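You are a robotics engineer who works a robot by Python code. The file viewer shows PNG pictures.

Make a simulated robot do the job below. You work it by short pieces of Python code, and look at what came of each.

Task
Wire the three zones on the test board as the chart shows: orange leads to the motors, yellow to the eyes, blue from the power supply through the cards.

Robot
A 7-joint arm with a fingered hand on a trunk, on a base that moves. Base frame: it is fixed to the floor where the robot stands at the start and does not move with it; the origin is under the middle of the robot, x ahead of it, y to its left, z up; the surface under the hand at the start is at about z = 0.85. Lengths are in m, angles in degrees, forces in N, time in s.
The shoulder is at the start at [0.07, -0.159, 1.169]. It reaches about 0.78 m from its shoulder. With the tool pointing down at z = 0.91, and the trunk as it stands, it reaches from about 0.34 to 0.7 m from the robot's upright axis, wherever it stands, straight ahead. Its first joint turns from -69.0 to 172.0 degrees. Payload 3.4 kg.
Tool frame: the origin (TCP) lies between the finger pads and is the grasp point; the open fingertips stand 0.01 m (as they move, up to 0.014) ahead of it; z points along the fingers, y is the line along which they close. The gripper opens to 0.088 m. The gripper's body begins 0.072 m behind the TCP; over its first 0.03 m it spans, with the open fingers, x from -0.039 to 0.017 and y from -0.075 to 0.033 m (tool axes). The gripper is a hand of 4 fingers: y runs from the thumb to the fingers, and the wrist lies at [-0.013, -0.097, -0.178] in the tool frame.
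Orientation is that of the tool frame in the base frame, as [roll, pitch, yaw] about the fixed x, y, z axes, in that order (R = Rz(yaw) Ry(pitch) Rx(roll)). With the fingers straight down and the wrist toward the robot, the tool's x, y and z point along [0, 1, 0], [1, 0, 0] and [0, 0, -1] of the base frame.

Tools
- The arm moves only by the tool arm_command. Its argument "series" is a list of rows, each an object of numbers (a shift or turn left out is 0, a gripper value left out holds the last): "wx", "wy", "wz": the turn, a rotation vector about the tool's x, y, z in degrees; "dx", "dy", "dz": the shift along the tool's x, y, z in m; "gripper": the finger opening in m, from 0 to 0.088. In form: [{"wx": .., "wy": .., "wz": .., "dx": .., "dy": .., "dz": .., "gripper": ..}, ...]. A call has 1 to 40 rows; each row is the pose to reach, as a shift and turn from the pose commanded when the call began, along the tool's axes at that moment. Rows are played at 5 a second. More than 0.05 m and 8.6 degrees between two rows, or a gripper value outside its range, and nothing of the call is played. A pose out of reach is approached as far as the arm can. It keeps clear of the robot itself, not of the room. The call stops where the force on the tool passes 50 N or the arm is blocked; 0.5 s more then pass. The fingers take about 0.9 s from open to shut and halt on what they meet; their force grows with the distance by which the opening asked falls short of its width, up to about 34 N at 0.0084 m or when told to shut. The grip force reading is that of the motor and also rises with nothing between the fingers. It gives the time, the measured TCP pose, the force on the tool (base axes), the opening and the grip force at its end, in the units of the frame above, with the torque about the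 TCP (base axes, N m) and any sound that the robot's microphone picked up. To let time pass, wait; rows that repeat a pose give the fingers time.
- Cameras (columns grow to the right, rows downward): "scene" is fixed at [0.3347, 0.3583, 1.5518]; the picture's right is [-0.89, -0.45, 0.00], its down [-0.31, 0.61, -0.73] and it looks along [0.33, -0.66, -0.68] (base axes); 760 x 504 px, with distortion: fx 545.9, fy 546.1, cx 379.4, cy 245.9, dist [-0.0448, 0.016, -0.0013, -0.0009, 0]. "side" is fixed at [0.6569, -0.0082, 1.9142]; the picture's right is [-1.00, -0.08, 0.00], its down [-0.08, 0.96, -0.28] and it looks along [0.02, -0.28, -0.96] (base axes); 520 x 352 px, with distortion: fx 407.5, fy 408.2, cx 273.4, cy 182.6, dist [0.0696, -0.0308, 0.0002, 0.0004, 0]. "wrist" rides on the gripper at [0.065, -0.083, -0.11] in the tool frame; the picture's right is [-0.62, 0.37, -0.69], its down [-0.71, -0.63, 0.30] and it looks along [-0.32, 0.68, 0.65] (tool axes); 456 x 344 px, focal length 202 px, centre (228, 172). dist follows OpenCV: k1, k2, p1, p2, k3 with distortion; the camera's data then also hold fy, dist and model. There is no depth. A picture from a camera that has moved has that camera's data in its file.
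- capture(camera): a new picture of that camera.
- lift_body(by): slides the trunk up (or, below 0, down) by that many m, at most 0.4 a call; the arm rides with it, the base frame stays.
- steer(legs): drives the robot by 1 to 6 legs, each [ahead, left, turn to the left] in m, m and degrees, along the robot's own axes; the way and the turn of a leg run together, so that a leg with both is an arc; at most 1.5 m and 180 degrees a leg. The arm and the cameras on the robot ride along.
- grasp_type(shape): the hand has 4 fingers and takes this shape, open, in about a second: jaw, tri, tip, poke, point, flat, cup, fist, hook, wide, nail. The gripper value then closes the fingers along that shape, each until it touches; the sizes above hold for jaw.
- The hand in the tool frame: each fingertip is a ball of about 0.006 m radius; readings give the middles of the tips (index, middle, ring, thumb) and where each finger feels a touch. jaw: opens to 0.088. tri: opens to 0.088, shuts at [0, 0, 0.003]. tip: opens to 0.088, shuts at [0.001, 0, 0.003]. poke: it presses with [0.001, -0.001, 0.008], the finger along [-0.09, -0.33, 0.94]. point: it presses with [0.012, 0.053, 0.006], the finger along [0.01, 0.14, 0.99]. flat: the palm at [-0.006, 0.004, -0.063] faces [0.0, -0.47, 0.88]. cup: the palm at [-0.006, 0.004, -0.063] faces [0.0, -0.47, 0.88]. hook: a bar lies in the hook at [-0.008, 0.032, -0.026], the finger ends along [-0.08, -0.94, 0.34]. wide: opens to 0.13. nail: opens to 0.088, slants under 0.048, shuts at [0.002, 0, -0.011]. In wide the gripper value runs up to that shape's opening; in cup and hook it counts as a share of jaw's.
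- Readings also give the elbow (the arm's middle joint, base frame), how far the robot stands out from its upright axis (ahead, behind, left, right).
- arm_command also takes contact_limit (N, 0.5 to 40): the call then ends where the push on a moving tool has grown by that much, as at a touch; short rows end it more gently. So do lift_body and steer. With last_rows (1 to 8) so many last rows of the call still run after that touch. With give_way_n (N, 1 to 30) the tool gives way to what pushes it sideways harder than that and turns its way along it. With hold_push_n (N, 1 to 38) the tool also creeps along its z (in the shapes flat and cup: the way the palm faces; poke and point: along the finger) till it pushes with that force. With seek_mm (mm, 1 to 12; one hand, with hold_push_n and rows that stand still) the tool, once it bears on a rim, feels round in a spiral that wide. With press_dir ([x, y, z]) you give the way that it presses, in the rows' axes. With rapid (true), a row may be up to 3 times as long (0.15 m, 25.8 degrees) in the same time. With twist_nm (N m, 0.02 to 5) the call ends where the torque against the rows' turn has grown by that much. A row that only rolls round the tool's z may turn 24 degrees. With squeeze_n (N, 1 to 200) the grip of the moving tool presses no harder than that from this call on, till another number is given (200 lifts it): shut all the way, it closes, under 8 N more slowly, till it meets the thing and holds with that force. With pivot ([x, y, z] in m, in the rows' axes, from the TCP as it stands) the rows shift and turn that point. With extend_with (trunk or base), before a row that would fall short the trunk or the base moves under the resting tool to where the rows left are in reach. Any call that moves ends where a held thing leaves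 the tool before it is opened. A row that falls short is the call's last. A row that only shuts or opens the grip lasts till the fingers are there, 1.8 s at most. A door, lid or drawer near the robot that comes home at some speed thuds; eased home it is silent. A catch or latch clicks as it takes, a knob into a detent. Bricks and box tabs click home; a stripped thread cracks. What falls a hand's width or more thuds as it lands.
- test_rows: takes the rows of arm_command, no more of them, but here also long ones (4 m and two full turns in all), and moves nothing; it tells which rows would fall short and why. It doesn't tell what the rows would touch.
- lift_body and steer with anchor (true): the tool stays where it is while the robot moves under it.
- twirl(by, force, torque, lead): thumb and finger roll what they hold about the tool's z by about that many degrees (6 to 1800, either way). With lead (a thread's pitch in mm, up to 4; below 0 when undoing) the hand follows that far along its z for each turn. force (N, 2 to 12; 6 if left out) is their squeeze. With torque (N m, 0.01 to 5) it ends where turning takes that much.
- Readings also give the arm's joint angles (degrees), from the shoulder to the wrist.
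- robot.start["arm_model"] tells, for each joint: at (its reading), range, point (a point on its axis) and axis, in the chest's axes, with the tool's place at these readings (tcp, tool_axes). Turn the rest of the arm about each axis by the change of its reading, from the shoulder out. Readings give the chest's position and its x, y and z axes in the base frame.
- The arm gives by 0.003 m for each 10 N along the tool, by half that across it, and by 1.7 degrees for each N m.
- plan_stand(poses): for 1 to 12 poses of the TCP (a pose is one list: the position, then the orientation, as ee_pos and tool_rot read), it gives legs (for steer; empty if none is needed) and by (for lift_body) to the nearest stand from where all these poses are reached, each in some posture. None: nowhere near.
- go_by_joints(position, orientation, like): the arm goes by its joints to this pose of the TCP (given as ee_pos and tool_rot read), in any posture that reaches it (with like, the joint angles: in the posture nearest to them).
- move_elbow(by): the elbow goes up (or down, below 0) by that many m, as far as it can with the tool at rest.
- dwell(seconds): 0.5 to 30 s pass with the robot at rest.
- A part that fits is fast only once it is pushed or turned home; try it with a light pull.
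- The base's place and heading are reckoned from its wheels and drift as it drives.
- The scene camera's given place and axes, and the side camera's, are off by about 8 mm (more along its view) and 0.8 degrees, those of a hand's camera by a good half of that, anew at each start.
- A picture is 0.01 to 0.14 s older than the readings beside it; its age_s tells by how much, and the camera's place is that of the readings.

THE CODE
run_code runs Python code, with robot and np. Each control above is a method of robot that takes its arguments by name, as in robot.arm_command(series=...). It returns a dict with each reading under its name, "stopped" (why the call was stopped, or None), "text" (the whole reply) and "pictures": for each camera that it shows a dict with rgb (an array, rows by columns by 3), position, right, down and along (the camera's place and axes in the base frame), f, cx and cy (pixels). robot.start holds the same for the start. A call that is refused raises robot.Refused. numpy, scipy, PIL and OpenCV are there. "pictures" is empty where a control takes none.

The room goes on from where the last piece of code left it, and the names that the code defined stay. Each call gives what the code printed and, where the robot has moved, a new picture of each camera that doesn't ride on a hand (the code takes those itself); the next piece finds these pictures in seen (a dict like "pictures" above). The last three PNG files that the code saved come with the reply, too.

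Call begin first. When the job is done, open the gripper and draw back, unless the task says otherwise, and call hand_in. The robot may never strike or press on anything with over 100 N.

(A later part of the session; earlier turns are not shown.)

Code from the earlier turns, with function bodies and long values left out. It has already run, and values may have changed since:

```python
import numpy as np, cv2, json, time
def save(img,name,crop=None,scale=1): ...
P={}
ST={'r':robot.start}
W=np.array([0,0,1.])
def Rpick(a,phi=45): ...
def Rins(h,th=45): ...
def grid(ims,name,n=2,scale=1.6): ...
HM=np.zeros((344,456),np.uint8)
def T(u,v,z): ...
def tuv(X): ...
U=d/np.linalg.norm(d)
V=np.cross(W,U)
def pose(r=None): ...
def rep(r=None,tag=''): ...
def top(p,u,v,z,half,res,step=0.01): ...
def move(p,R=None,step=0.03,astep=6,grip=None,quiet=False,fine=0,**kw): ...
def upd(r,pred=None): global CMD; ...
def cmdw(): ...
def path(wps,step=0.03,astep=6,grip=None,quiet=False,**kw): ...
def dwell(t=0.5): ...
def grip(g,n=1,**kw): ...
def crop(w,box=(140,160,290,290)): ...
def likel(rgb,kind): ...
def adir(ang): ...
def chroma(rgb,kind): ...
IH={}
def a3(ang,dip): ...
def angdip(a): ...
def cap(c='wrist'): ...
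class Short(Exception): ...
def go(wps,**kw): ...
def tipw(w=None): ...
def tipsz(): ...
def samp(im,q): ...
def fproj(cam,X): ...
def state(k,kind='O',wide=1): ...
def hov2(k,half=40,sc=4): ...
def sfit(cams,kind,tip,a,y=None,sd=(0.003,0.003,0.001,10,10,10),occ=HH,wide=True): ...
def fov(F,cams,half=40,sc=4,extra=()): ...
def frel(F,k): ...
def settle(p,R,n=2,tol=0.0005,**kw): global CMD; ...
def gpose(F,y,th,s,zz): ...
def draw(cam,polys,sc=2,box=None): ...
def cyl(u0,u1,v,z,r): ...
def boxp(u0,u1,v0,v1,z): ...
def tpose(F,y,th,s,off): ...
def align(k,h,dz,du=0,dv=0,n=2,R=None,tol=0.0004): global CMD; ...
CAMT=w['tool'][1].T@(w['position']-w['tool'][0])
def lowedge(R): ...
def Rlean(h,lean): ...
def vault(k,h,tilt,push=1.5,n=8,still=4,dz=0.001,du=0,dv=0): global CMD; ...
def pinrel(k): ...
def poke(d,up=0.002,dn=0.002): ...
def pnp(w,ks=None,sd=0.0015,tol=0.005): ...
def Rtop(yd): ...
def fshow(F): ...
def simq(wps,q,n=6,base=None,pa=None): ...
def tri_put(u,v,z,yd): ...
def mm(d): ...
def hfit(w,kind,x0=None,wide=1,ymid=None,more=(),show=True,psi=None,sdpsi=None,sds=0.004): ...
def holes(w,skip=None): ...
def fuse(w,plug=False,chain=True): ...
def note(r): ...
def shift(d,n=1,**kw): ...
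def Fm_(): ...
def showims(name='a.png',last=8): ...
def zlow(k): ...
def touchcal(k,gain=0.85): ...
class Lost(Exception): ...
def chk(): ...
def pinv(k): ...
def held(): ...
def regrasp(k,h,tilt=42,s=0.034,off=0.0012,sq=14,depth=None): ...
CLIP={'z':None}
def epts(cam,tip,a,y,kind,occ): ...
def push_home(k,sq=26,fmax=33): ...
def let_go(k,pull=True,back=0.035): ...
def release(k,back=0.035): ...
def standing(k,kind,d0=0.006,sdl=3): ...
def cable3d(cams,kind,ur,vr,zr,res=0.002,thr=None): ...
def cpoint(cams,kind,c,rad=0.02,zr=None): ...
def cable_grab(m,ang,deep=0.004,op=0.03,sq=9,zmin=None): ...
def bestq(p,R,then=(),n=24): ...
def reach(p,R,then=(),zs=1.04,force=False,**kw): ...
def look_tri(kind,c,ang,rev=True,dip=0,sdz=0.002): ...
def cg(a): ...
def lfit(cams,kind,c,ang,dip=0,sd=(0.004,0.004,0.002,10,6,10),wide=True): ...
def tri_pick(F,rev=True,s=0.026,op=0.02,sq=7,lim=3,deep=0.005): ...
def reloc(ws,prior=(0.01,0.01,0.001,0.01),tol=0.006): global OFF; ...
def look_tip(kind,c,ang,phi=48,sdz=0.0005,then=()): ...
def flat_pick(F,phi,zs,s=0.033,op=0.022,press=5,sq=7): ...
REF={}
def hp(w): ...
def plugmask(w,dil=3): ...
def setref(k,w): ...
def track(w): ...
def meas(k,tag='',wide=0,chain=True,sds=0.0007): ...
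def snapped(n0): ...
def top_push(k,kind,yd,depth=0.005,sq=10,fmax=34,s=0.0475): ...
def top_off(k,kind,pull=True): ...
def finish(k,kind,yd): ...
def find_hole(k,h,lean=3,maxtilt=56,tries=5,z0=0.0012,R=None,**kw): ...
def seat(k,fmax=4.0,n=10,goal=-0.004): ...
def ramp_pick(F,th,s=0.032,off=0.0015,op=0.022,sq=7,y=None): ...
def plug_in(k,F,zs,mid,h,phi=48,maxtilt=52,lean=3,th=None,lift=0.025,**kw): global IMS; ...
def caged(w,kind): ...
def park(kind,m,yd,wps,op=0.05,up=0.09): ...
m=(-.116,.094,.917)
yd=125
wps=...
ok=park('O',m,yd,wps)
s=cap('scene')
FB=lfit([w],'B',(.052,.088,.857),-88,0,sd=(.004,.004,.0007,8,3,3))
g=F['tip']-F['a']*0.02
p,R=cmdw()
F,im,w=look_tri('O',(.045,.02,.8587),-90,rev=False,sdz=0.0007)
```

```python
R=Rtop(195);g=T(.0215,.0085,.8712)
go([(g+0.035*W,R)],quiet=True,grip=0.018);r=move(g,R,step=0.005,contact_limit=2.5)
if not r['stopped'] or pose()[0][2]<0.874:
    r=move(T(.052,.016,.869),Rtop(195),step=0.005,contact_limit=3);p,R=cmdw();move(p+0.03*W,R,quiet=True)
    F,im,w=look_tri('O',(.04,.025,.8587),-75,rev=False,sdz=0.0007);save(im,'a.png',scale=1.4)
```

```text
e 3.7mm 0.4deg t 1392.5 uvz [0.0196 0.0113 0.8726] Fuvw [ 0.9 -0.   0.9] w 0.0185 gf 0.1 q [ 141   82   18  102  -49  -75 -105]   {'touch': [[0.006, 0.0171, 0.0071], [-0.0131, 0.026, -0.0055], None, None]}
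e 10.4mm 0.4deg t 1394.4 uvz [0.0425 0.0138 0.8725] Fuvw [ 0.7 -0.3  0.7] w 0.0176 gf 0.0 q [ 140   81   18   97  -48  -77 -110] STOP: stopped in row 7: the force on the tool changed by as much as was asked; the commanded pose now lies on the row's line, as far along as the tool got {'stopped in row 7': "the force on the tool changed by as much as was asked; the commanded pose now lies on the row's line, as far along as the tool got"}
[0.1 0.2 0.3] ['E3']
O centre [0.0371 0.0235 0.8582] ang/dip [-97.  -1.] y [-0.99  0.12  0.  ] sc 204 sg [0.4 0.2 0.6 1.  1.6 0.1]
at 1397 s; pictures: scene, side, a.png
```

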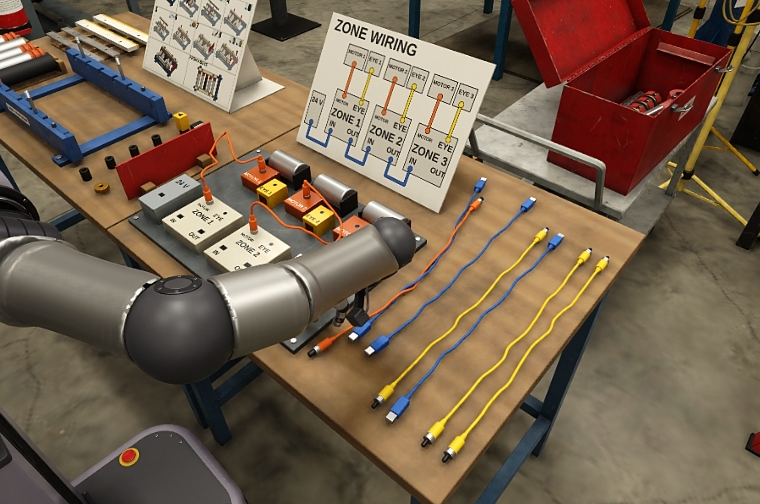

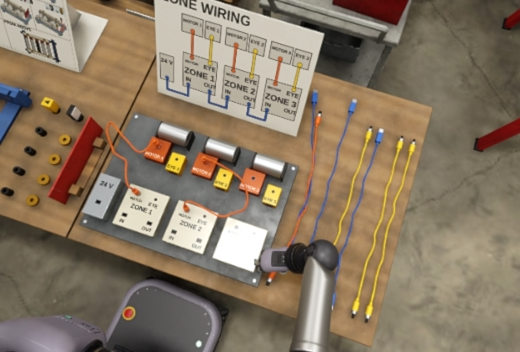

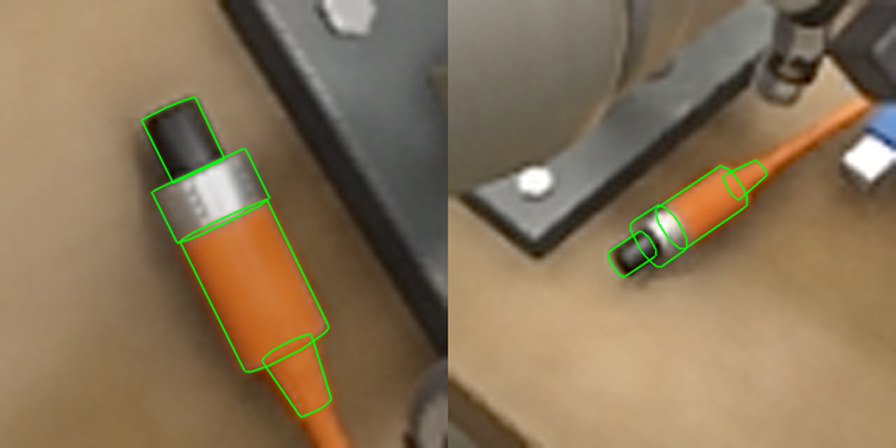

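```python
F['tip']=F['tip']+0.0012*U
R=tri_pick(F,rev=False,s=0.025,op=0.018)
if held():
    p,R=cmdw();go([(p+0.07*W+0.02*V,R),(T(.135,.04,.93),Rtop(190))],step=0.025,quiet=True)
    tri_put(.135,.025,.8515,190)
    F,im,w=look_tri('B',(.0525,.089,.857),-90,rev=False,sdz=0.0007);save(im,'a.png',scale=1.4);save(w['rgb'],'w.png',scale=1.5)
```

```text
down [array([0.0215, 0.0182, 0.8613]), array([0.0534, 0.021 , 0.8607])] [None, [-0.0067, 0.026, 0.002], None, None] [-1.4, 0.5, 1.8]
 t 1402.4 uvz [0.0369 0.0226 0.8654] Fuvw [-0.2  0.1  0.8] w 0.0085 gf 5.4 q [151  97  18 102 -61 -74 -86]   {'mean force': [-0.5, 0.0, 0.91], 'touch': [[0.0066, 0.0056, 0.0048], [-0.0064, 0.0057, 0.0049], None, [0.0001, -0.0066, 0.0054]]}
Traceback (most recent call last):
  File "code170", line 4, in <module>
    p,R=cmdw();go([(p+0.07*W+0.02*V,R),(T(.135,.04,.93),Rtop(190))],step=0.025,quiet=True)
               ~~^^^^^^^^^^^^^^^^^^^^^^^^^^^^^^^^^^^^^^^^^^^^^^^^^^^^^^^^^^^^^^^^^^^^^^^^^
  File "code52", line 20, in go
    if r['stopped'] and 'contact_limit' not in kw: raise Short(r['stopped'])
                                                   ^^^^^^^^^^^^^^^^^^^^^^^^^
Short: stopped in row 3: the held thing left the tool; the commanded pose is now the measured one
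at 1404 s; pictures: scene, side
```

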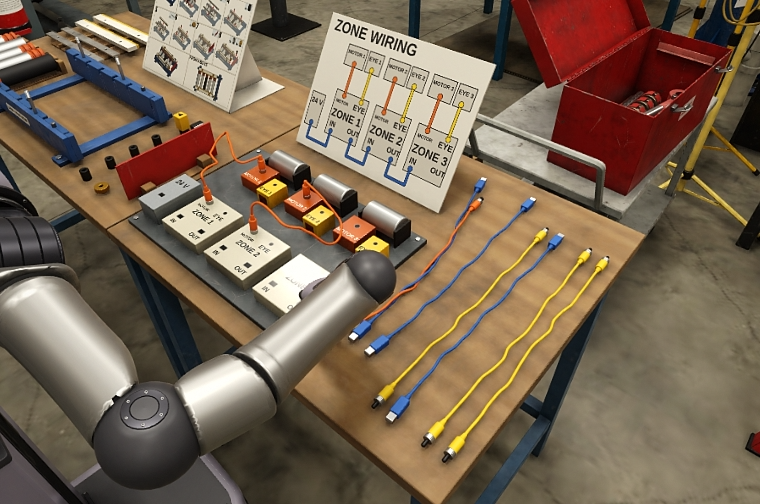

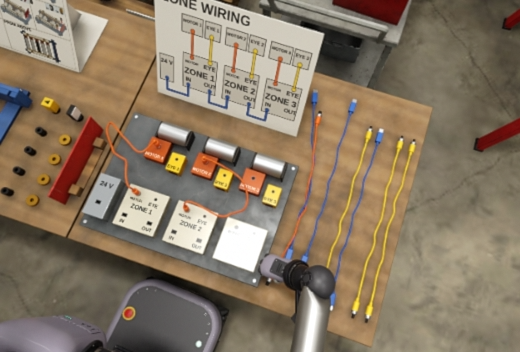

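```python
print(ST['r'].get('heard'));rep()
F,im,w=look_tri('O',(.037,.025,.8587),-97,rev=False,sdz=0.0007);save(im,'a.png',scale=1.4)
```

```text
None
 t 1403.5 uvz [0.037 0.031 0.893] Fuvw [-0.6  0.8 -1.3] w 0.0 gf 3.1 q [151  96  21 102 -60 -77 -83] STOP: stopped in row 3: the held thing left the tool; the commanded pose is now the measured one {'stopped in row 3': 'the held thing left the tool; the commanded pose is now the measured one'}
[ 0.5  0.6 -0.4] ['Z3I']
O centre [0.0366 0.0243 0.8579] ang/dip [-99.   -1.3] y [-0.99  0.16 -0.  ] sc 166 sg [0.4 0.2 0.6 0.9 1.6 0.1]
at 1405 s; pictures: scene, side, a.png
```

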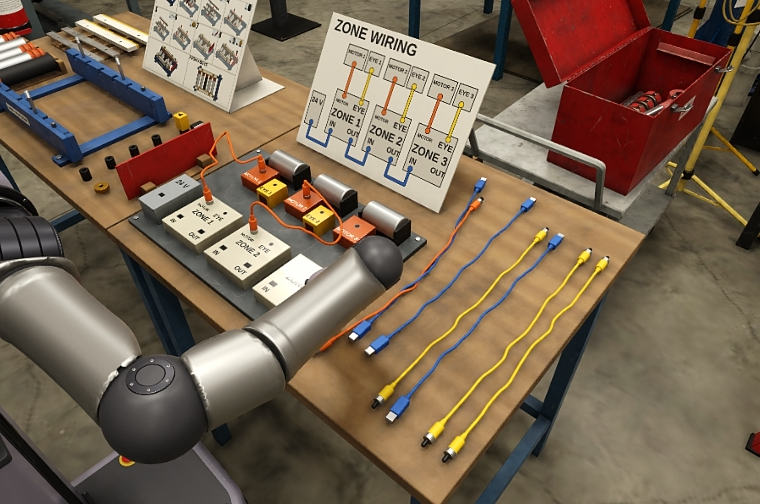

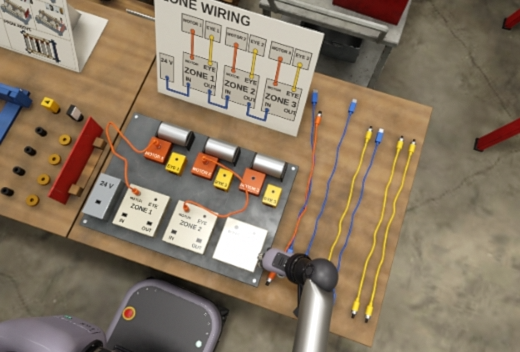

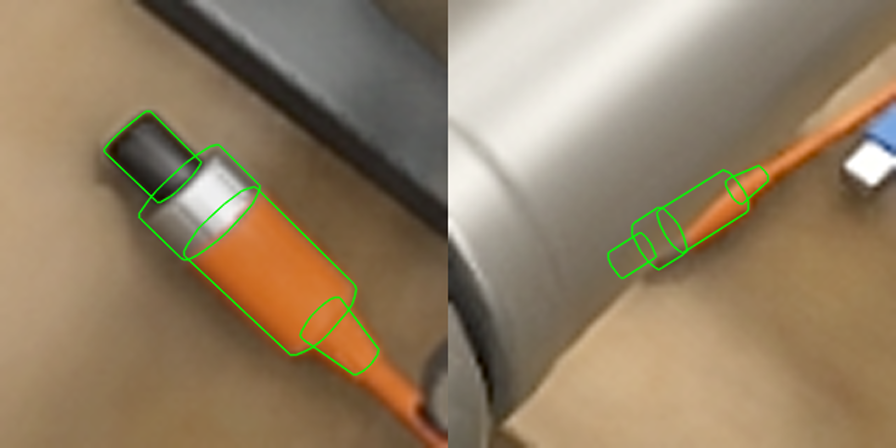

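```python
def tri_pick(F,rev=True,s=0.026,op=0.02,sq=7,lim=3,deep=0.005):
    an=angdip(F['a'])[0];R=Rtop(an+(90 if rev else -90));g=F['tip']-F['a']*s
    go([(g+0.022*W,R)],quiet=True,grip=op);dwell(0.5);w=fuse(cap(),chain=False);shift((g-w['tool'][0])*[1,1,0]*0.9-0.008*W,2)
    r=shift(-(0.014+deep)*W,6,contact_limit=lim)
    for i in range(2):
        tz=tipsz();hi=(tz[0][2]+tz[1][2])/2-g[2]
        if hi<0.0003 or ST['r']['contact_force'][2]>3: break
        r=shift(-0.002*W)
    print('down %.1f'%(hi*1e3),r.get('touch'),r['contact_force'])
    if hi>0.0018: return R
    r=grip(0.0,2,squeeze_n=sq);rep(r);return R
R=Rtop(175);g=F['c'].copy();g[2]=0.8665
go([(g+0.02*W,R)],quiet=True,grip=0.02);move(g,R,step=0.005,contact_limit=2.5,quiet=True);move(g+0.022*U-0.002*W,R,step=0.005,contact_limit=3,quiet=True);p,R=cmdw();move(p+0.03*W-0.004*U,R,quiet=True)
F,im,w=look_tri('O',(.053,.025,.8587),-92,rev=False,sdz=0.0007)
R=tri_pick(F,rev=False,s=0.025,op=0.02)
if held():
    p,R=cmdw();go([(p+0.07*W+0.02*V,R),(T(.135,.04,.93),Rtop(190))],step=0.025,quiet=True)
    tri_put(.135,.025,.8515,190)
    F,im,w=look_tri('B',(.0525,.089,.857),-90,rev=False,sdz=0.0007);save(im,'a.png',scale=1.4);save(w['rgb'],'w.png',scale=1.5)
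```

```text
[0.5 1.7 0.1] ['Z3I', 'Z3O']
O centre [0.0542 0.0225 0.8583] ang/dip [-91.   -0.3] y [-1.    0.02  0.  ] sc 171 sg [0.4 0.2 0.6 0.8 1.8 0.1]
down -0.8 None [0.9, -0.1, -0.6]
 t 1417.0 uvz [0.0543 0.0217 0.8603] Fuvw [ 0.4 -0.   0.7] w 0.0107 gf 7.0 q [148  89  14  96 -52 -73 -98]   {'mean force': [0.08, 0.12, 0.42], 'touch': [[0.0072, 0.0074, 0.0038], [-0.0074, 0.0078, 0.0031], None, [-0.0005, -0.0059, 0.0023]]}
[-0.   0.8 -0.2] ['Z3M', 'Z3E', 'Z3I', 'Z3O']
B centre [0.0696 0.0895 0.8578] ang/dip [-84.9   1.9] y [-1.   -0.09 -0.02] sc 189 sg [0.3 0.2 0.6 0.7 1.6 2. ]
at 1426 s; pictures: scene, side, a.png, w.png
```

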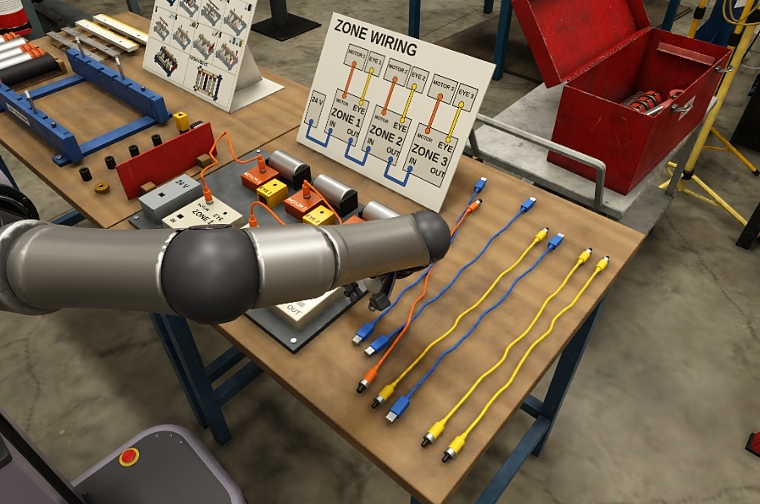

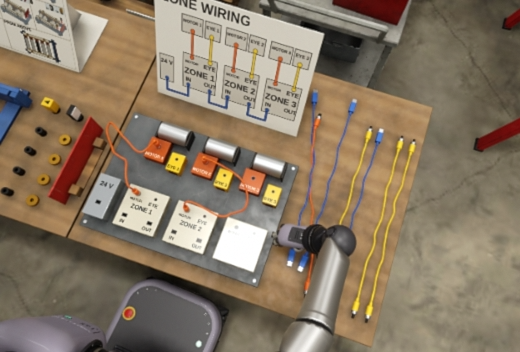

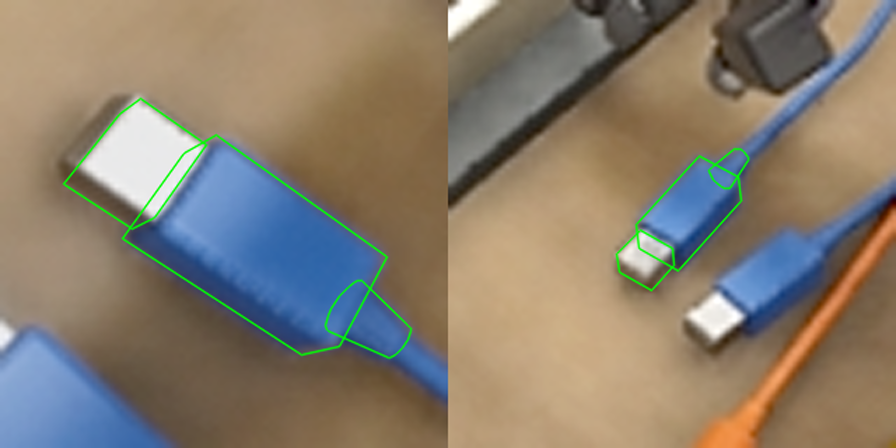

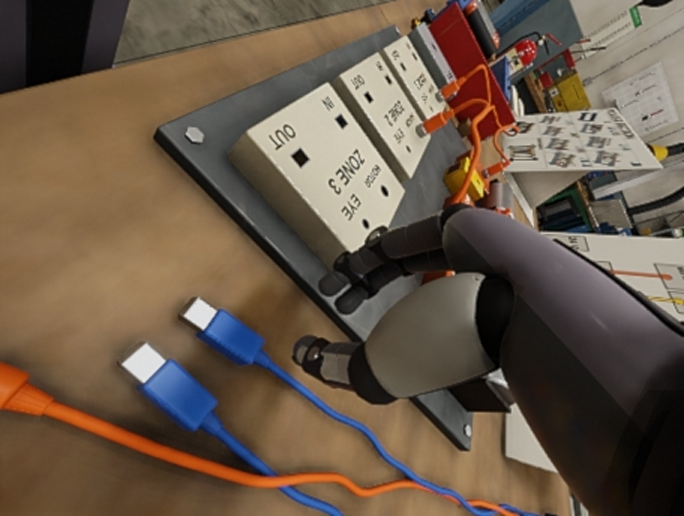

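```python
R=tri_pick(F,rev=False,s=0.026,op=0.019)
if held():
    p,R=cmdw();go([(p+0.09*W+0.03*V,R),(T(.16,.14,.95),Rtop(190)),(T(.15,.11,.90),Rtop(185))],step=0.025,quiet=True)
    tri_put(.143,.11,.851,180)
go([(T(.13,.03,1.0),Rtop(130))],quiet=True);dwell(0.5);w=cap();save(w['rgb'],'w.png',scale=2)
s=cap('scene');save(top(s,.08,.28,.856,0.28,0.0007,0.05),'s.png')
```

```text
down 1.4 [None, None, None, [0.0039, -0.0186, 0.0095]] [-0.6, 0.6, 4.6]
 t 1431.8 uvz [0.0723 0.0924 0.8602] Fuvw [1.3 0.3 6.7] w 0.0099 gf 6.5 q [ 118   62   26   74  -25  -72 -119]   {'mean force': [-1.31, 0.85, 5.11], 'touch': [[0.0077, 0.0075, 0.003], [-0.0074, 0.007, 0.0033], None, [0.0025, -0.0112, 0.0051]]}
Traceback (most recent call last):
  File "code173", line 3, in <module>
    p,R=cmdw();go([(p+0.09*W+0.03*V,R),(T(.16,.14,.95),Rtop(190)),(T(.15,.11,.90),Rtop(185))],step=0.025,quiet=True)
               ~~^^^^^^^^^^^^^^^^^^^^^^^^^^^^^^^^^^^^^^^^^^^^^^^^^^^^^^^^^^^^^^^^^^^^^^^^^^^^^^^^^^^^^^^^^^^^^^^^^^^
  File "code52", line 18, in go
    if not t.startswith('every'): raise Short(t)
                                  ^^^^^^^^^^^^^^
Short: would fall short: row 4 (row 4: joint 6 at its end (1 is at the shoulder); short by 0.008 m and 0.0 degrees; another posture of the arm reaches the last pose; with extend_with the robot looks for a place from which the rows are in reach)
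at 1432 s; pictures: scene, side
```

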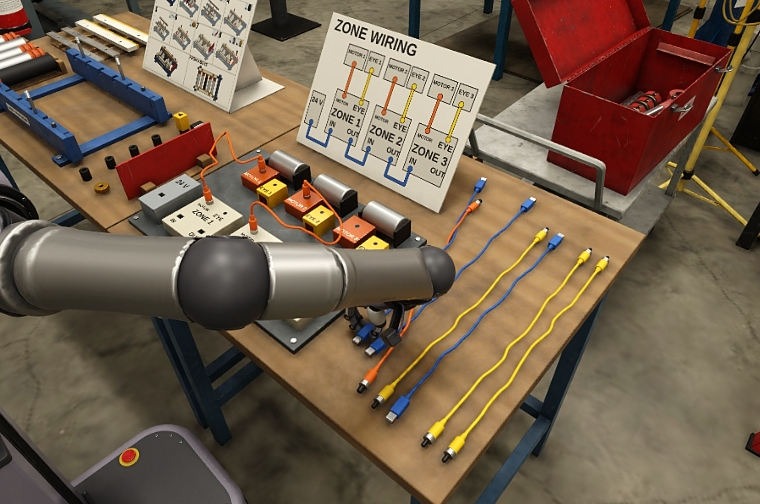

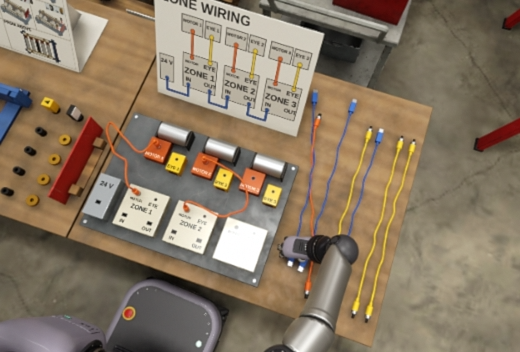

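```python
p,R=cmdw();go([(p+0.06*W+0.01*V,R),(T(.15,.11,.92),Rtop(172))],step=0.025,quiet=True)
tri_put(.143,.10,.851,175)
go([(T(.13,.03,1.0),Rtop(130))],quiet=True);dwell(0.5);w=cap();save(w['rgb'],'w.png',scale=2)
s=cap('scene');save(top(s,.08,.28,.856,0.28,0.0007,0.05),'s.png')
```

```text
at 1441 s; pictures: scene, side, w.png, s.png
```

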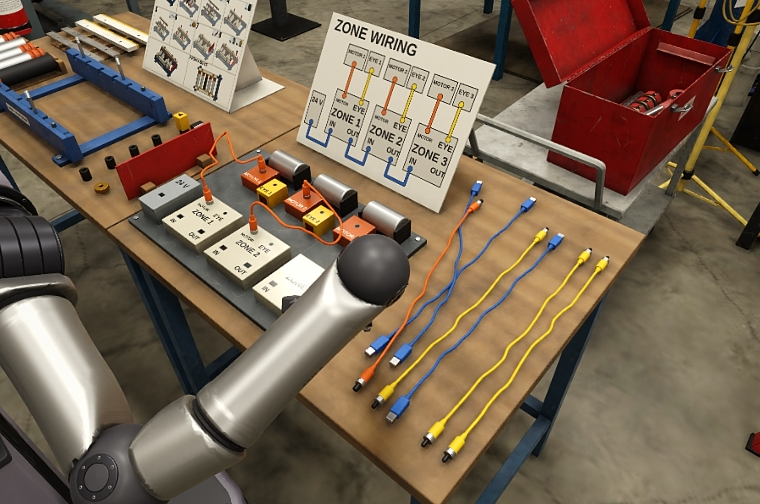

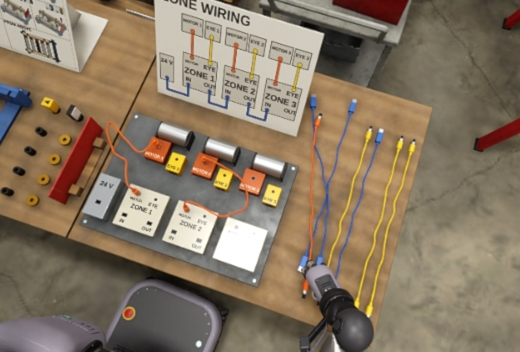

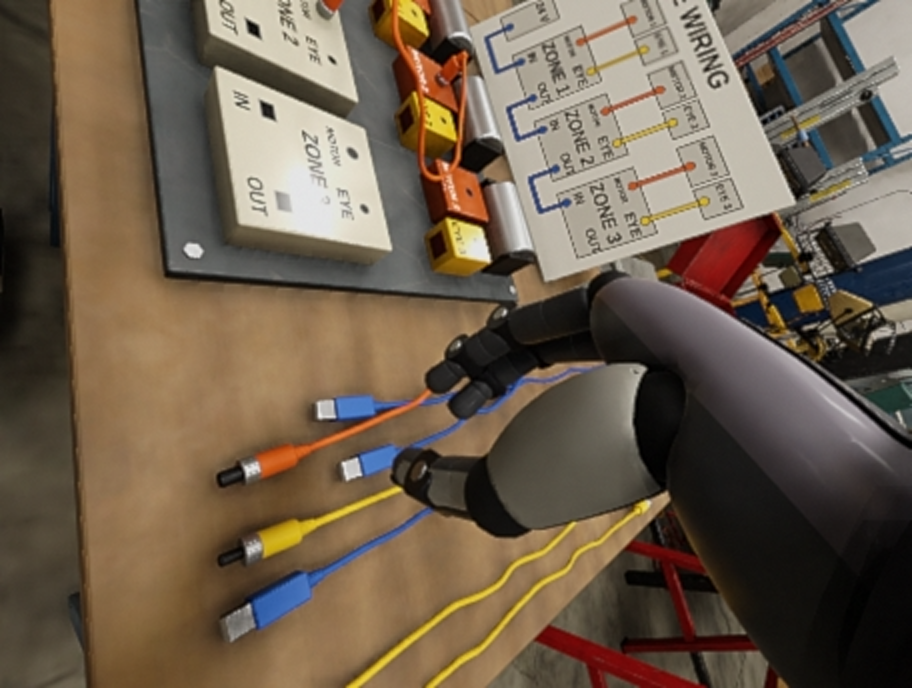

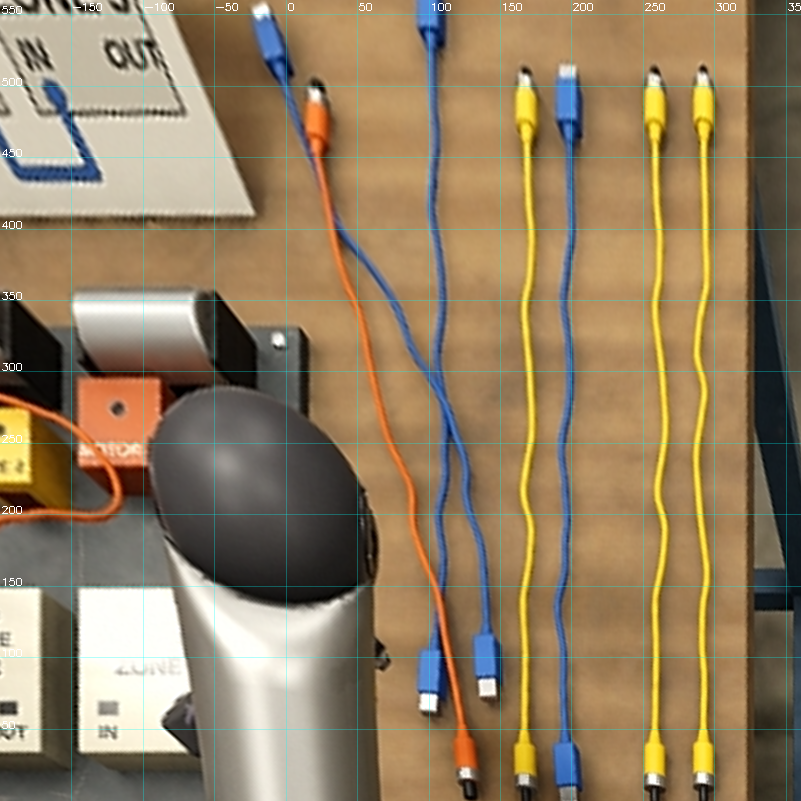

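```python
print(ST['r']['elbow'])
reach(T(.128,.045,.93),Rtop(183),[(T(.128,.027,.86),Rtop(183)),(T(.05,.0,.95),Rtop(180)),(T(-.061,.06,.9),Rtop(180))],force=True)
F,im,w=look_tri('O',(.128,.027,.8587),-85,rev=False,sdz=0.0007)
R=tri_pick(F,rev=False)
if held():
    p,R=cmdw();go([(p+0.05*W,R),(T(.04,-.02,.96),Rtop(175)),(T(-.07,.01,.96),Rtop(170)),(T(-.065,.055,.925),Rtop(178))],step=0.025,quiet=True)
    tri_put(-.061,.065,.8912,180);s1=cap('scene');print(tuv(pose()[0]))
    F,im,w=look_tip('O',(-.061,.065,.8984),-90);save(im,'a.png',scale=1.4);rep()
```

```text
[0.6495, 0.2215, 1.0638]
posture [ 149.   33.  -32.   73.   16.  -93. -142.] margin 16
[ 0.2  0.7 -0.1] ['Z3O']
O centre [0.1269 0.0251 0.8582] ang/dip [-82.6  -0.6] y [-0.99 -0.13  0.  ] sc 177 sg [0.4 0.2 0.6 0.8 1.8 0.1]
down -0.5 [None, None, None, [0.0029, -0.0185, 0.0098]] [-0.2, -0.2, 0.5]
 t 1452.7 uvz [0.1289 0.0253 0.862 ] Fuvw [-0.8 -0.  -0.3] w 0.0093 gf 7.0 q [ 130   44  -22   77   12  -73 -153]   {'mean force': [-0.18, -0.11, 0.39], 'touch': [[0.0072, 0.0058, 0.0021], [-0.0065, 0.0075, 0.0032], None, [0.0004, -0.0068, 0.0034]]}
[-0.0599  0.0652  0.9419]
[ 0.7  0.8 -0.7] ['Z2O', 'Z3I', 'Z3O']
O centre [-0.0577  0.0582  0.8988] ang/dip [-135.5    0.9] y [-0.7   0.71  0.01] sc 86 sg [0.6 0.6 0.5 0.7 2.1 0.1]
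 t 1465.1 uvz [-0.0599  0.1045  0.9303] Fuvw [-0.1 -0.   1.1] w 0.0245 gf 0.1 q [ 105   14   -7   49   26 -110  -97]   {'mean force': [-0.05, 0.02, 0.12]}
at 1465 s; pictures: scene, side, a.png
```

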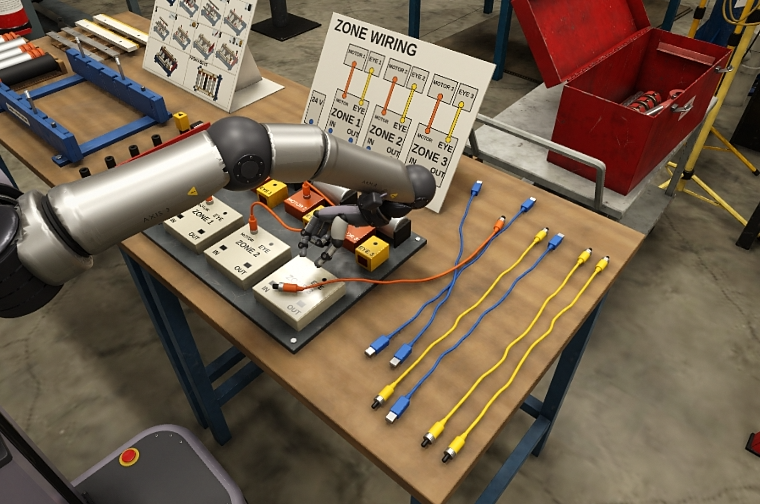

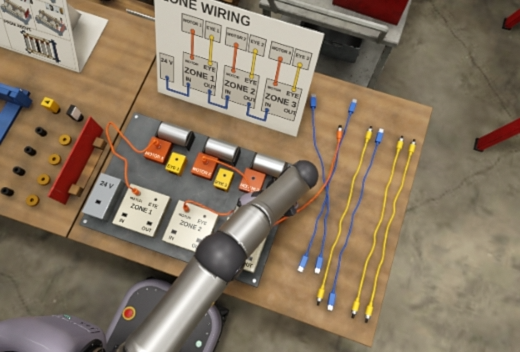

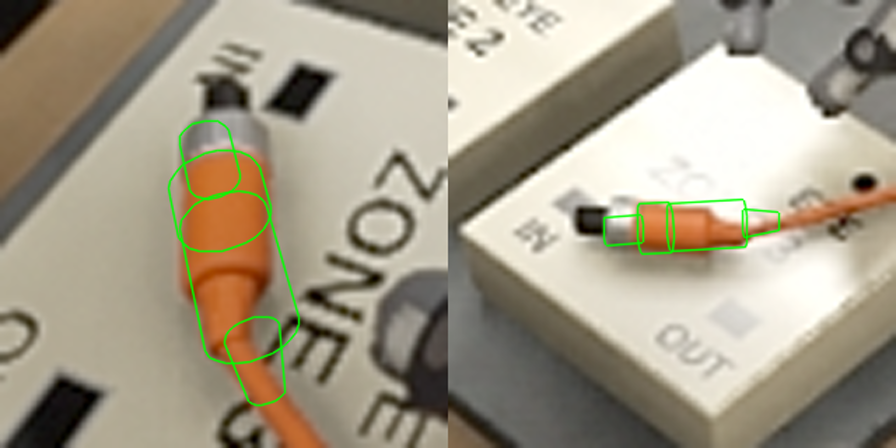

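```python
def find_plug(cam,kind,c,rad=0.04):
    res=0.001;h=rad+0.035;g=np.arange(-h,h+1e-9,res);uu,vv=np.meshgrid(g,g);X=T(*c)+uu[...,None]*U+vv[...,None]*V;q=fproj(cam,X);im=samp(cam['rgb'],q)
    body,grey,dark=likel(im,kind);vis=np.ones(uu.shape) if cam['cam']!='wrist' else (samp(HM,q)[...,0]==0)*1.
    vis=vis*(q[...,0]>0)*(q[...,1]>0)*(q[...,0]<cam['rgb'].shape[1])*(q[...,1]<cam['rgb'].shape[0]);best=(-1e9,)
    t=np.arange(-30,31)*res;a_,b_=np.meshgrid(t,t);f32=lambda x:x.astype(np.float32);ins=np.hypot(uu,vv)<rad
    for an in range(0,360,6):
        s=0.025-(a_*np.cos(np.radians(an))+b_*np.sin(np.radians(an)));l=abs(-a_*np.sin(np.radians(an))+b_*np.cos(np.radians(an)));s0=0.0105 if kind=='B' else 0.0186
        B=((s>s0)&(s<.04)&(l<.007))|((s>=.04)&(s<.05)&(l<.003));N=~B&(s>0)&(s<.048)&(l<.011);G=(s>s0-.009)&(s<s0)&(l<.006);D=(s>0)&(s<.01)&(l<.0035)
        sc=cv2.filter2D(f32(body*vis),-1,f32(B-0.5*N))+cv2.filter2D(f32(grey*vis),-1,f32(G*0.7))+(cv2.filter2D(f32(dark*vis),-1,f32(D*0.7)) if kind!='B' else 0)
        sc=np.where(ins,sc,-1e9);i=np.unravel_index(sc.argmax(),sc.shape)
        if sc[i]>best[0]: best=(sc[i],c[0]+uu[i],c[1]+vv[i],an)
    return best
def lfind(cams,kind,c,rad=0.04,dip=0,sdz=0.0007):
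    b=find_plug(cams[0],kind,c,rad);print('found',np.round(b,3));an=(b[3]+180)%360-180;a=a3(an,dip)
    F=sfit(cams,kind,T(b[1],b[2],c[2])+a*0.025,a,np.cross(adir(an),W),sd=(.0025,.0025,sdz,6,3+sdz*1500,4),occ=HM);fshow(F);return F
def look_tri(kind,c,ang,rev=True,dip=0,sdz=0.0007,rad=0.03):
    R=Rtop(ang+(90 if rev else -90));g=T(*c)
    if ST['r']['shape']!='tri': upd(robot.grasp_type(shape='tri'))
    reach(g+0.05*W-0.018*R[:,0],R,[(g,R)],grip=0.022);dwell(0.5);w=fuse(cap(),chain=False)
    F=lfind([w],kind,c,rad,dip,sdz);F['views']=[w];return F,fov(F,[w,cap('scene')]),w
def look_tip(kind,c,ang,phi=48,sdz=0.0005,then=(),rad=0.035,dip=0):
    R=Rpick(adir(ang),phi);g=T(*c)-0.008*adir(ang)
    if ST['r']['shape']!='tip': upd(robot.grasp_type(shape='tip'))
    reach(g+0.035*W-0.03*adir(ang),R,[(g,R)]+list(then),grip=0.022);dwell(0.5);w=fuse(cap(),chain=False)
    F=lfind([w],kind,c,rad,dip,sdz);F['views']=[w];return F,fov(F,[w,cap('scene')]),w
F=lfind([w],'O',(-.061,.065,.8984));save(fov(F,[w,cap('scene')]),'c.png',scale=1.2)
if F['sc']>140:
    ok=plug_in('M3',F,.8912,[(T(-.06,.10,.97),Rpick(adir(-115),15)),(T(-.07,.19,.98),Rins(adir(92),25))],100);print(ok)
    if ok: ok=finish('M3','O',90)
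```

```text
found [331.824  -0.068   0.05  216.   ]
O centre [-0.0652  0.0517  0.8971] ang/dip [-146.2   -2. ] y [-0.56  0.83 -0.  ] sc 202 sg [0.6 0.6 0.6 0.6 1.5 0.1]
O centre [-0.0654  0.0521  0.8975] ang/dip [-146.4   -0.9] y [-0.55  0.83 -0.  ] sc 159 sg [0.5 0.3 0.5 1.  1.4 0.1]
tips above surface [6.5 7.7] touch [True, False, False, True] [0.7, 0.4, 1.3] lateral 0.0
hand [33.7  1.3 39.4 -2.5 -0.1  0. ] sc 176
  w 0.02 gf 4.9
hand [34.2  0.4 40.  -1.5 -0.2 -0. ] sc 186
hand [34.4 -0.1 43.3 -2.1 -0.2 -0. ] sc 128
 hover tip [ 2.5 -0.3 14.4] lean [-1.  3.] h [34.   0.9 43.1 -2.9  0. ] sc156 F [ 0.1  0.1 -0.4] gf 2.8 3 ncc0.00
 over  tip [-0.3 -1.9  4.8] lean [-1.  5.] h [34.   0.9 45.6 -2.5  0. ] sc180 F [-0.4  0.3 -0.4] gf 2.7 3 ncc0.94
 over  tip [ 0.1 -0.3  4.8] lean [-1.  5.] h [34.1  0.9 45.5 -2.5  0. ] sc176 F [ 0.1 -0.2 -0. ] gf 2.8 3 ncc0.95
 poke  tip [-0.1  0.7  1.5] lean [-2.  6.] h [32.9 -0.2 46.1 -3.   0. ] sc142 F [0.1 0.1 0.9] gf 2.7 3 ncc0.93
 more  tip [-0.1  0.3  1.6] lean [-2.  7.] h [32.5 -0.6 47.7 -3.   0. ] sc143 F [-0.2 -0.7  1.3] gf 3.5 3 ncc0.92
 more  tip [-1.4  1.5  0.6] lean [-2.  5.] h [31.8 -1.2 45.4 -3.1  0. ] sc144 F [-0.  -0.4  3.6] gf 7.4 3 ncc0.93
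 lift  tip [-0.9  0.4  6.1] lean [-2.  6.] h [32.1 -0.4 46.8 -2.6  0. ] sc136 F [-0.2  0.4  0. ] gf 3.5 3 ncc0.94
 over  tip [-0.1  2.1  4.6] lean [-1.  2.] h [31.7  0.2 42.8 -2.5  0. ] sc146 F [-0.   0.2 -0.3] gf 3.2 3 ncc0.93
 over  tip [0.  0.  3.7] lean [-1.  3.] h [31.5  0.4 43.1 -2.5  0. ] sc145 F [-0.1  0.  -0.3] gf 3.6 3 ncc0.93
 poke  tip [0.2 0.2 1.3] lean [-2.  2.] h [30.9 -0.7 42.6 -3.1  0. ] sc140 F [ 0.1 -0.5  0.4] gf 3.1 2 ncc0.91
 more  tip [ 0.8 -0.6  1. ] lean [-2.  3.] h [30.2 -0.9 43.3 -3.1  0. ] sc140 F [ 0.1 -0.2  2.2] gf 6.8 2 ncc0.92
 lift  tip [0.4 1.8 7.5] lean [ 0. -4.] h [30.   0.2 36.5 -2.6  0. ] sc121 F [-0.2  0.2 -0.3] gf 3.0 3 ncc0.94
 over  tip [ 1.1 -0.4  3.7] lean [-1. -0.] h [30.  -0.4 40.3 -2.6  0. ] sc117 F [ 0.1  0.2 -0.5] gf 3.0 3 ncc0.92
 over  tip [-1.1  0.1  3.8] lean [-1. -0.] h [30.1 -0.5 40.  -2.6  0. ] sc135 F [-0.3 -0.3  0.2] gf 3.2 3 ncc0.92
 over  tip [-1.1 -0.   3.6] lean [-1.  0.] h [30.1 -0.6 40.6 -2.7  0. ] sc134 F [-0.   0.3 -0.1] gf 3.8 3 ncc0.92
 over  tip [0.4 0.5 3.7] lean [-1. -0.] h [30.1 -0.6 40.1 -2.5  0. ] sc120 F [-0.   0.5  0. ] gf 3.7 3 ncc0.92
 poke  tip [ 1.9 -1.6  1.4] lean [-2.  4.] h [29.9 -1.1 45.  -2.9  0. ] sc138 F [ 0.1 -0.3  1.4] gf 3.5 2 ncc0.92
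 lift  tip [0.8 1.1 6.1] lean [-1. -1.] h [30.1 -0.4 39.6 -2.6  0. ] sc116 F [-0.2 -0.2  0.2] gf 3.2 3 ncc0.93
 over  tip [-1.4 -0.4  4.1] lean [-0. -1.] h [30.  -0.3 39.5 -2.5  0. ] sc134 F [-0.1 -0.1 -0.6] gf 2.9 3 ncc0.93
 over  tip [-0.3  0.1  4.2] lean [-0. -1.] h [29.9 -0.3 39.6 -2.5  0. ] sc127 F [0.5 0.4 0.2] gf 2.9 3 ncc0.92
 poke  tip [ 0.8 -1.2  1. ] lean [-2.  4.] h [30.  -2.  44.1 -3.1  0. ] sc140 F [ 0.2 -0.2  0.5] gf 3.4 2 ncc0.91
 more  tip [ 1.6 -1.7  1.3] lean [-2.  5.] h [29.7 -2.3 45.8 -2.9  0. ] sc149 F [-0.3 -0.5  1.6] gf 3.1 2 ncc0.90
 lift  tip [0.4 2.3 5.9] lean [-0. -3.] h [29.9 -1.9 37.7 -2.6  0. ] sc115 F [-0.2 -0.2 -0.3] gf 3.3 3 ncc0.93
found False
 t 1512.9 uvz [-0.089   0.2411  0.9298] Fuvw [-1.  -0.4 -0.2] w 0.0081 gf 3.3 q [ 124   47   24   88   15  -37 -156]   {'mean force': [0.19, 0.12, -0.27], 'touch': [[0.0001, 0.0056, 0.0038], None, None, [-0.0019, -0.0066, 0.0025]]}
False
at 1513 s; pictures: scene, side, c.png, b.png
```

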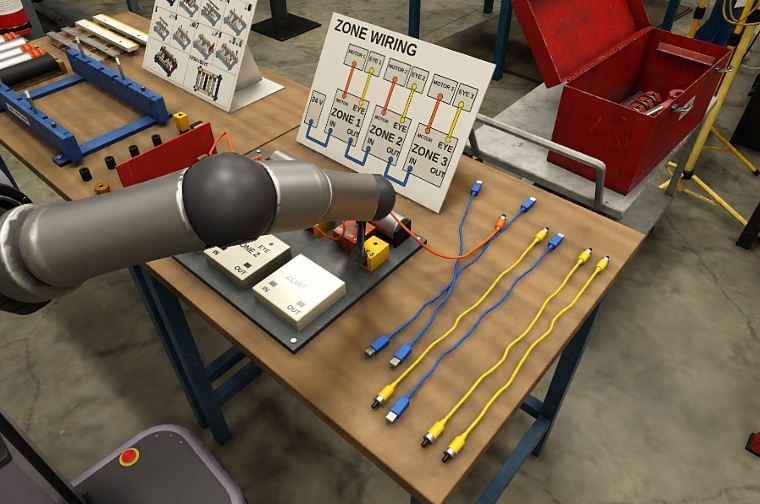

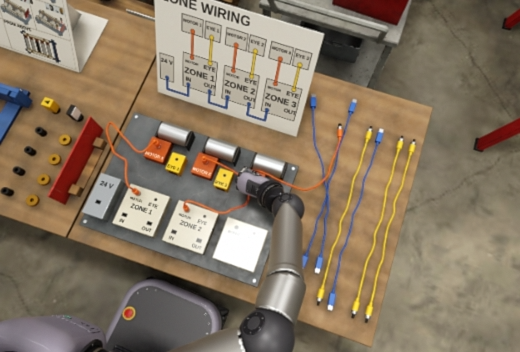

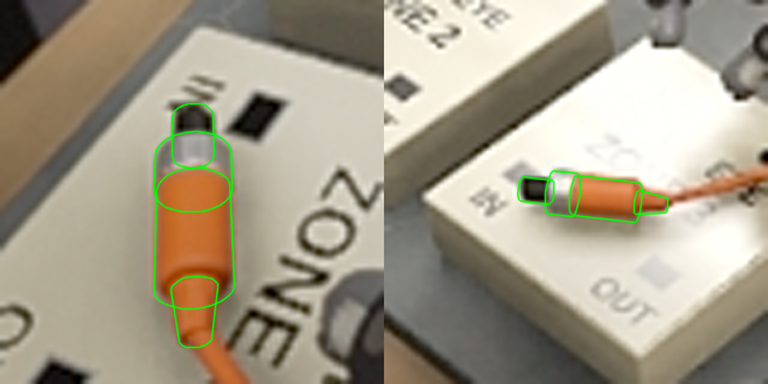

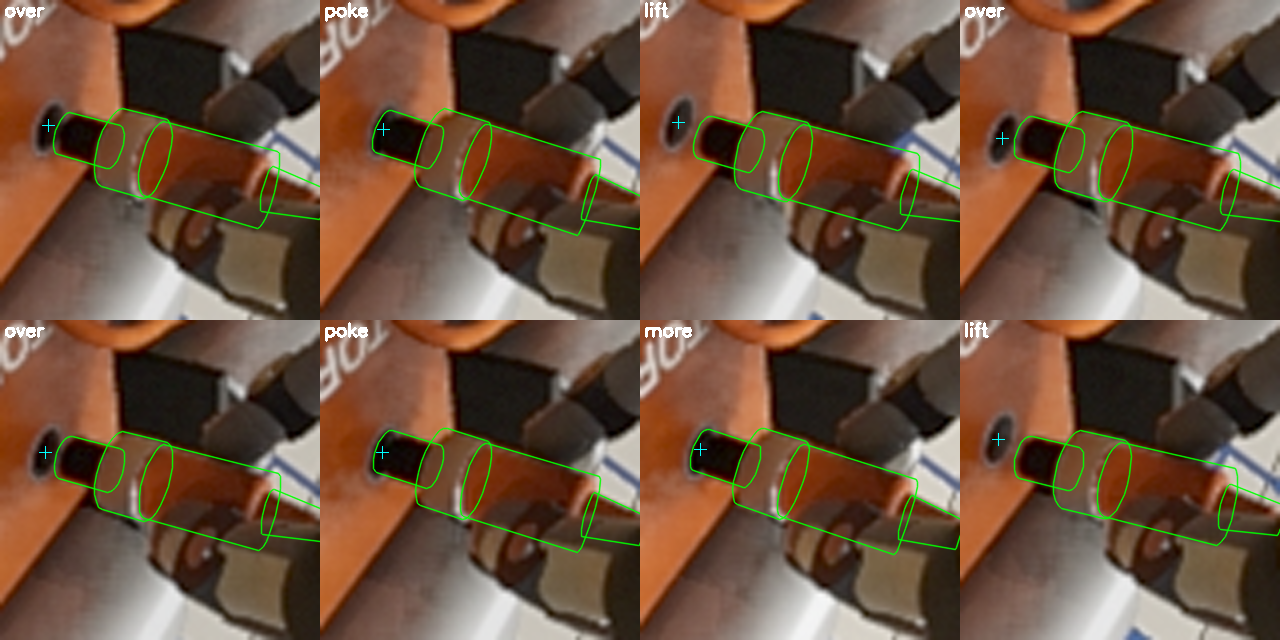

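```python
def find_hole(k,h,lean=4,maxtilt=56,tries=5,R=None,bias0=-0.0006,**kw):
    th=IH['h'][2];R=Rlean(h,max(lean,th-maxtilt)) if R is None else R;d=R@(IH['tip']-CAMT);el=-d[2]/np.linalg.norm(d[:2]);d[2]=0;d/=np.linalg.norm(d);REF.clear()
    r=go([(P[k]+0.0105*W-R@IH['tip'],R)],quiet=True,step=0.015);chk();IH['sdpsi']=3;e=meas(k,'hover',1,False,0.003);IH['psi0']=IH['h'][3];IH['sdpsi']=0.6;setref(k,IH['w'])
    b=bias0
    for t in range(tries):
        aim=b*d+(0.0035-b*el)*W
        shift(aim-e)
        for i in range(4):
            e=meas(k,'over');chk()
            if np.linalg.norm((aim-e)[:2])<0.0009 or i==3: break
            shift((aim-e)*0.8)
        r=shift(-(e[2]+0.005+b*el)*W+(aim-e)*[.7,.7,0],8,contact_limit=2.0);chk();e=meas(k,'poke',sds=0.0015)
        for j in range(4):
            if Fm_()[2]>1.3 or e[2]<-0.002 or np.linalg.norm((e-b*d)[:2])>0.004 or not held(): break
            shift(-0.0012*W);e=meas(k,'more',sds=0.0015)
        if e[2]+b*el<-0.0003 and np.linalg.norm((e-b*d)[:2])<0.0033:
            e=seat(k,o=b*d-b*el*W)
            if e[2]<-0.0024 and np.linalg.norm(e[:2])<0.003: return True
            b=b+(0.0012 if t%2 else -0.0012)*0.7
        else:
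            bn=-np.clip((zlow(k)-0.0001)/max(el,0.3),-0.003,0.004);b=0.75*bn+0.25*b
        chk();print('   bias %.1f'%(b*1e3));shift((0.005+0.0005*Fm_()[2])*W);note(dwell(0.5));e=meas(k,'lift',1,sds=0.002)
    return False
def seat(k,fmax=4.0,n=10,goal=-0.004,o=0):
    s0=IH['h'][0];IH['sdpsi']=1.0;e=tipw(IH['w'])[0]-P[k]-o;st=0
    for i in range(n):
        pv=pinv(k)*[1,1,0];L=np.linalg.norm(pv);f=Fm_()[2];tgt=2.5 if L>0.0018 else fmax+1.5
        shift(np.clip((f-tgt)*0.0005,-0.0015,0.0008)*W-pv*min(0.7,0.0022/max(L,1e-6)),1);e=meas(k,'seat',1,sds=0.0015)-o*0.5
        if not held() or s0-IH['h'][0]>0.006 or IH['h'][1]<-0.004 or e[2]<goal or np.linalg.norm(e[:2])>0.0045: break
        st+=Fm_()[2]>fmax and np.linalg.norm(pinv(k)[:2])<0.0018
        if st>=2: break
    return e
IMS=[];ok=False
try: ok=find_hole('M3',100,lean=6,maxtilt=52,tries=3,bias0=-0.0024);print('found',ok)
except (Lost,Short) as e: print('EXC',e)
REF.clear();showims('b.png',8);rep()
if ok: ok=finish('M3','O',90)
```

```text
hover tip [-2.7  1.9 10.2] lean [3. 3.] h [30.3 -2.2 34.1  0.6  0. ] sc152 F [ 0.1  0.  -0.4] gf 3.1 3 ncc0.00
 over  tip [ 2.1 -1.3  4.9] lean [3. 3.] h [30.3 -2.4 34.   0.7  0. ] sc124 F [-0.3 -0.3 -0.6] gf 3.2 3 ncc0.96
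 poke  tip [ 2.5 -2.4 -0.5] lean [3. 4.] h [29.9 -2.3 35.2  0.9  0. ] sc96 F [-0.  -0.2  0.1] gf 2.9 3 ncc0.94
 more  tip [ 3.1 -3.1 -0.5] lean [3. 5.] h [29.5 -2.4 36.3  0.9  0. ] sc89 F [-0.1  0.1  1.2] gf 3.0 3 ncc0.94
 more  tip [ 2.5 -2.7 -2.8] lean [3. 4.] h [30.1 -2.7 35.4  0.6  0. ] sc11 F [ 0.6 -0.7  1.5] gf 0.0 3 ncc0.93
 seat  tip [ 2.3 -1.   1.5] lean [3. 3.] h [25.9 -2.7 33.8  1.   0. ] sc61 F [ 0.1 -0.1  0.1] gf 7.0 3 ncc0.93
EXC pinch lost
 t 1522.0 uvz [-0.0839  0.2408  0.921 ] Fuvw [ 0.3 -0.7  0.4] w 0.0 gf 7.0 q [ 122   41   21   81   14  -45 -147]   {'mean force': [-0.12, 0.15, 0.11]}
at 1522 s; pictures: scene, side, b.png
```

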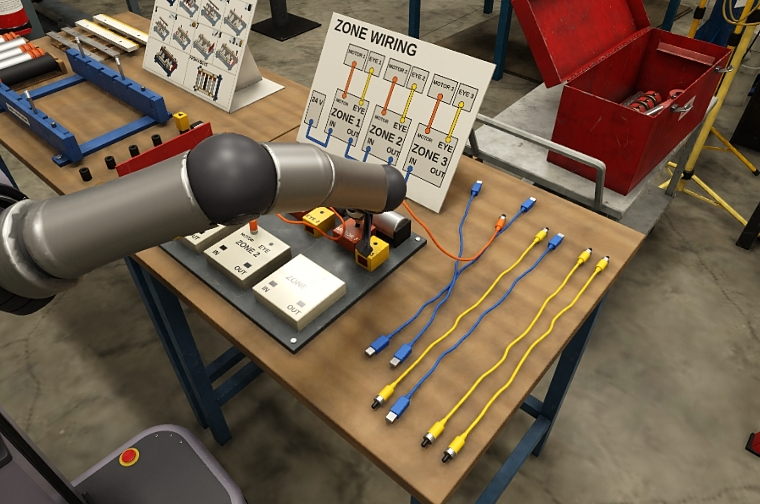

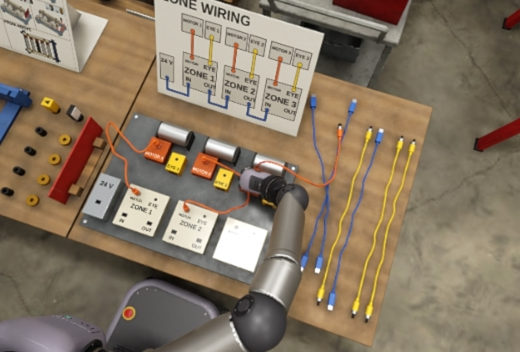

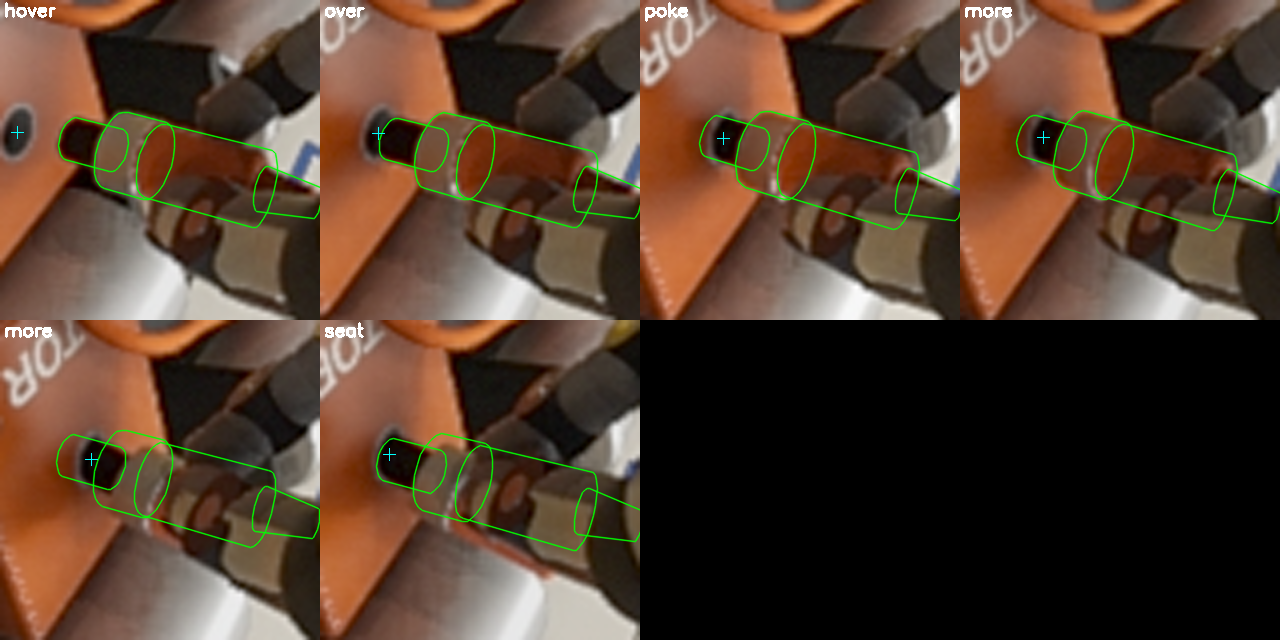

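```python
def look_lean(k,kind,h,lean=15):
    note(grip(0.024,2));p,R=pose();shift(-0.012*R[:,2]+0.004*W,3);note(dwell(0.5));w=fuse(cap(),chain=False);CLIP['z']=P[k][2]
    try:
        Fs=[sfit([w],kind,P[k]-0.0015*W,-W-np.tan(np.radians(l))*adir(h),U,sd=(0.0007,0.0007,0.0012,7,7,3),occ=HM) for l in(lean,lean+20)]
    finally: CLIP['z']=None
    F=max(Fs,key=lambda f:f['sc']);frel(F,k);F['views']=[w];return F,fov(F,[w,cap('side')])
F,im=look_lean('M3','O',100);save(im,'a.png',scale=1.5)
```

```text
M3 tip [0.3 0.9 0.7] top leans (u,v) [-8.4 32.5] sc 83 sg [0.6 0.6 0.4 1.9 2.1 0.1]
at 1525 s; pictures: scene, side, a.png
```

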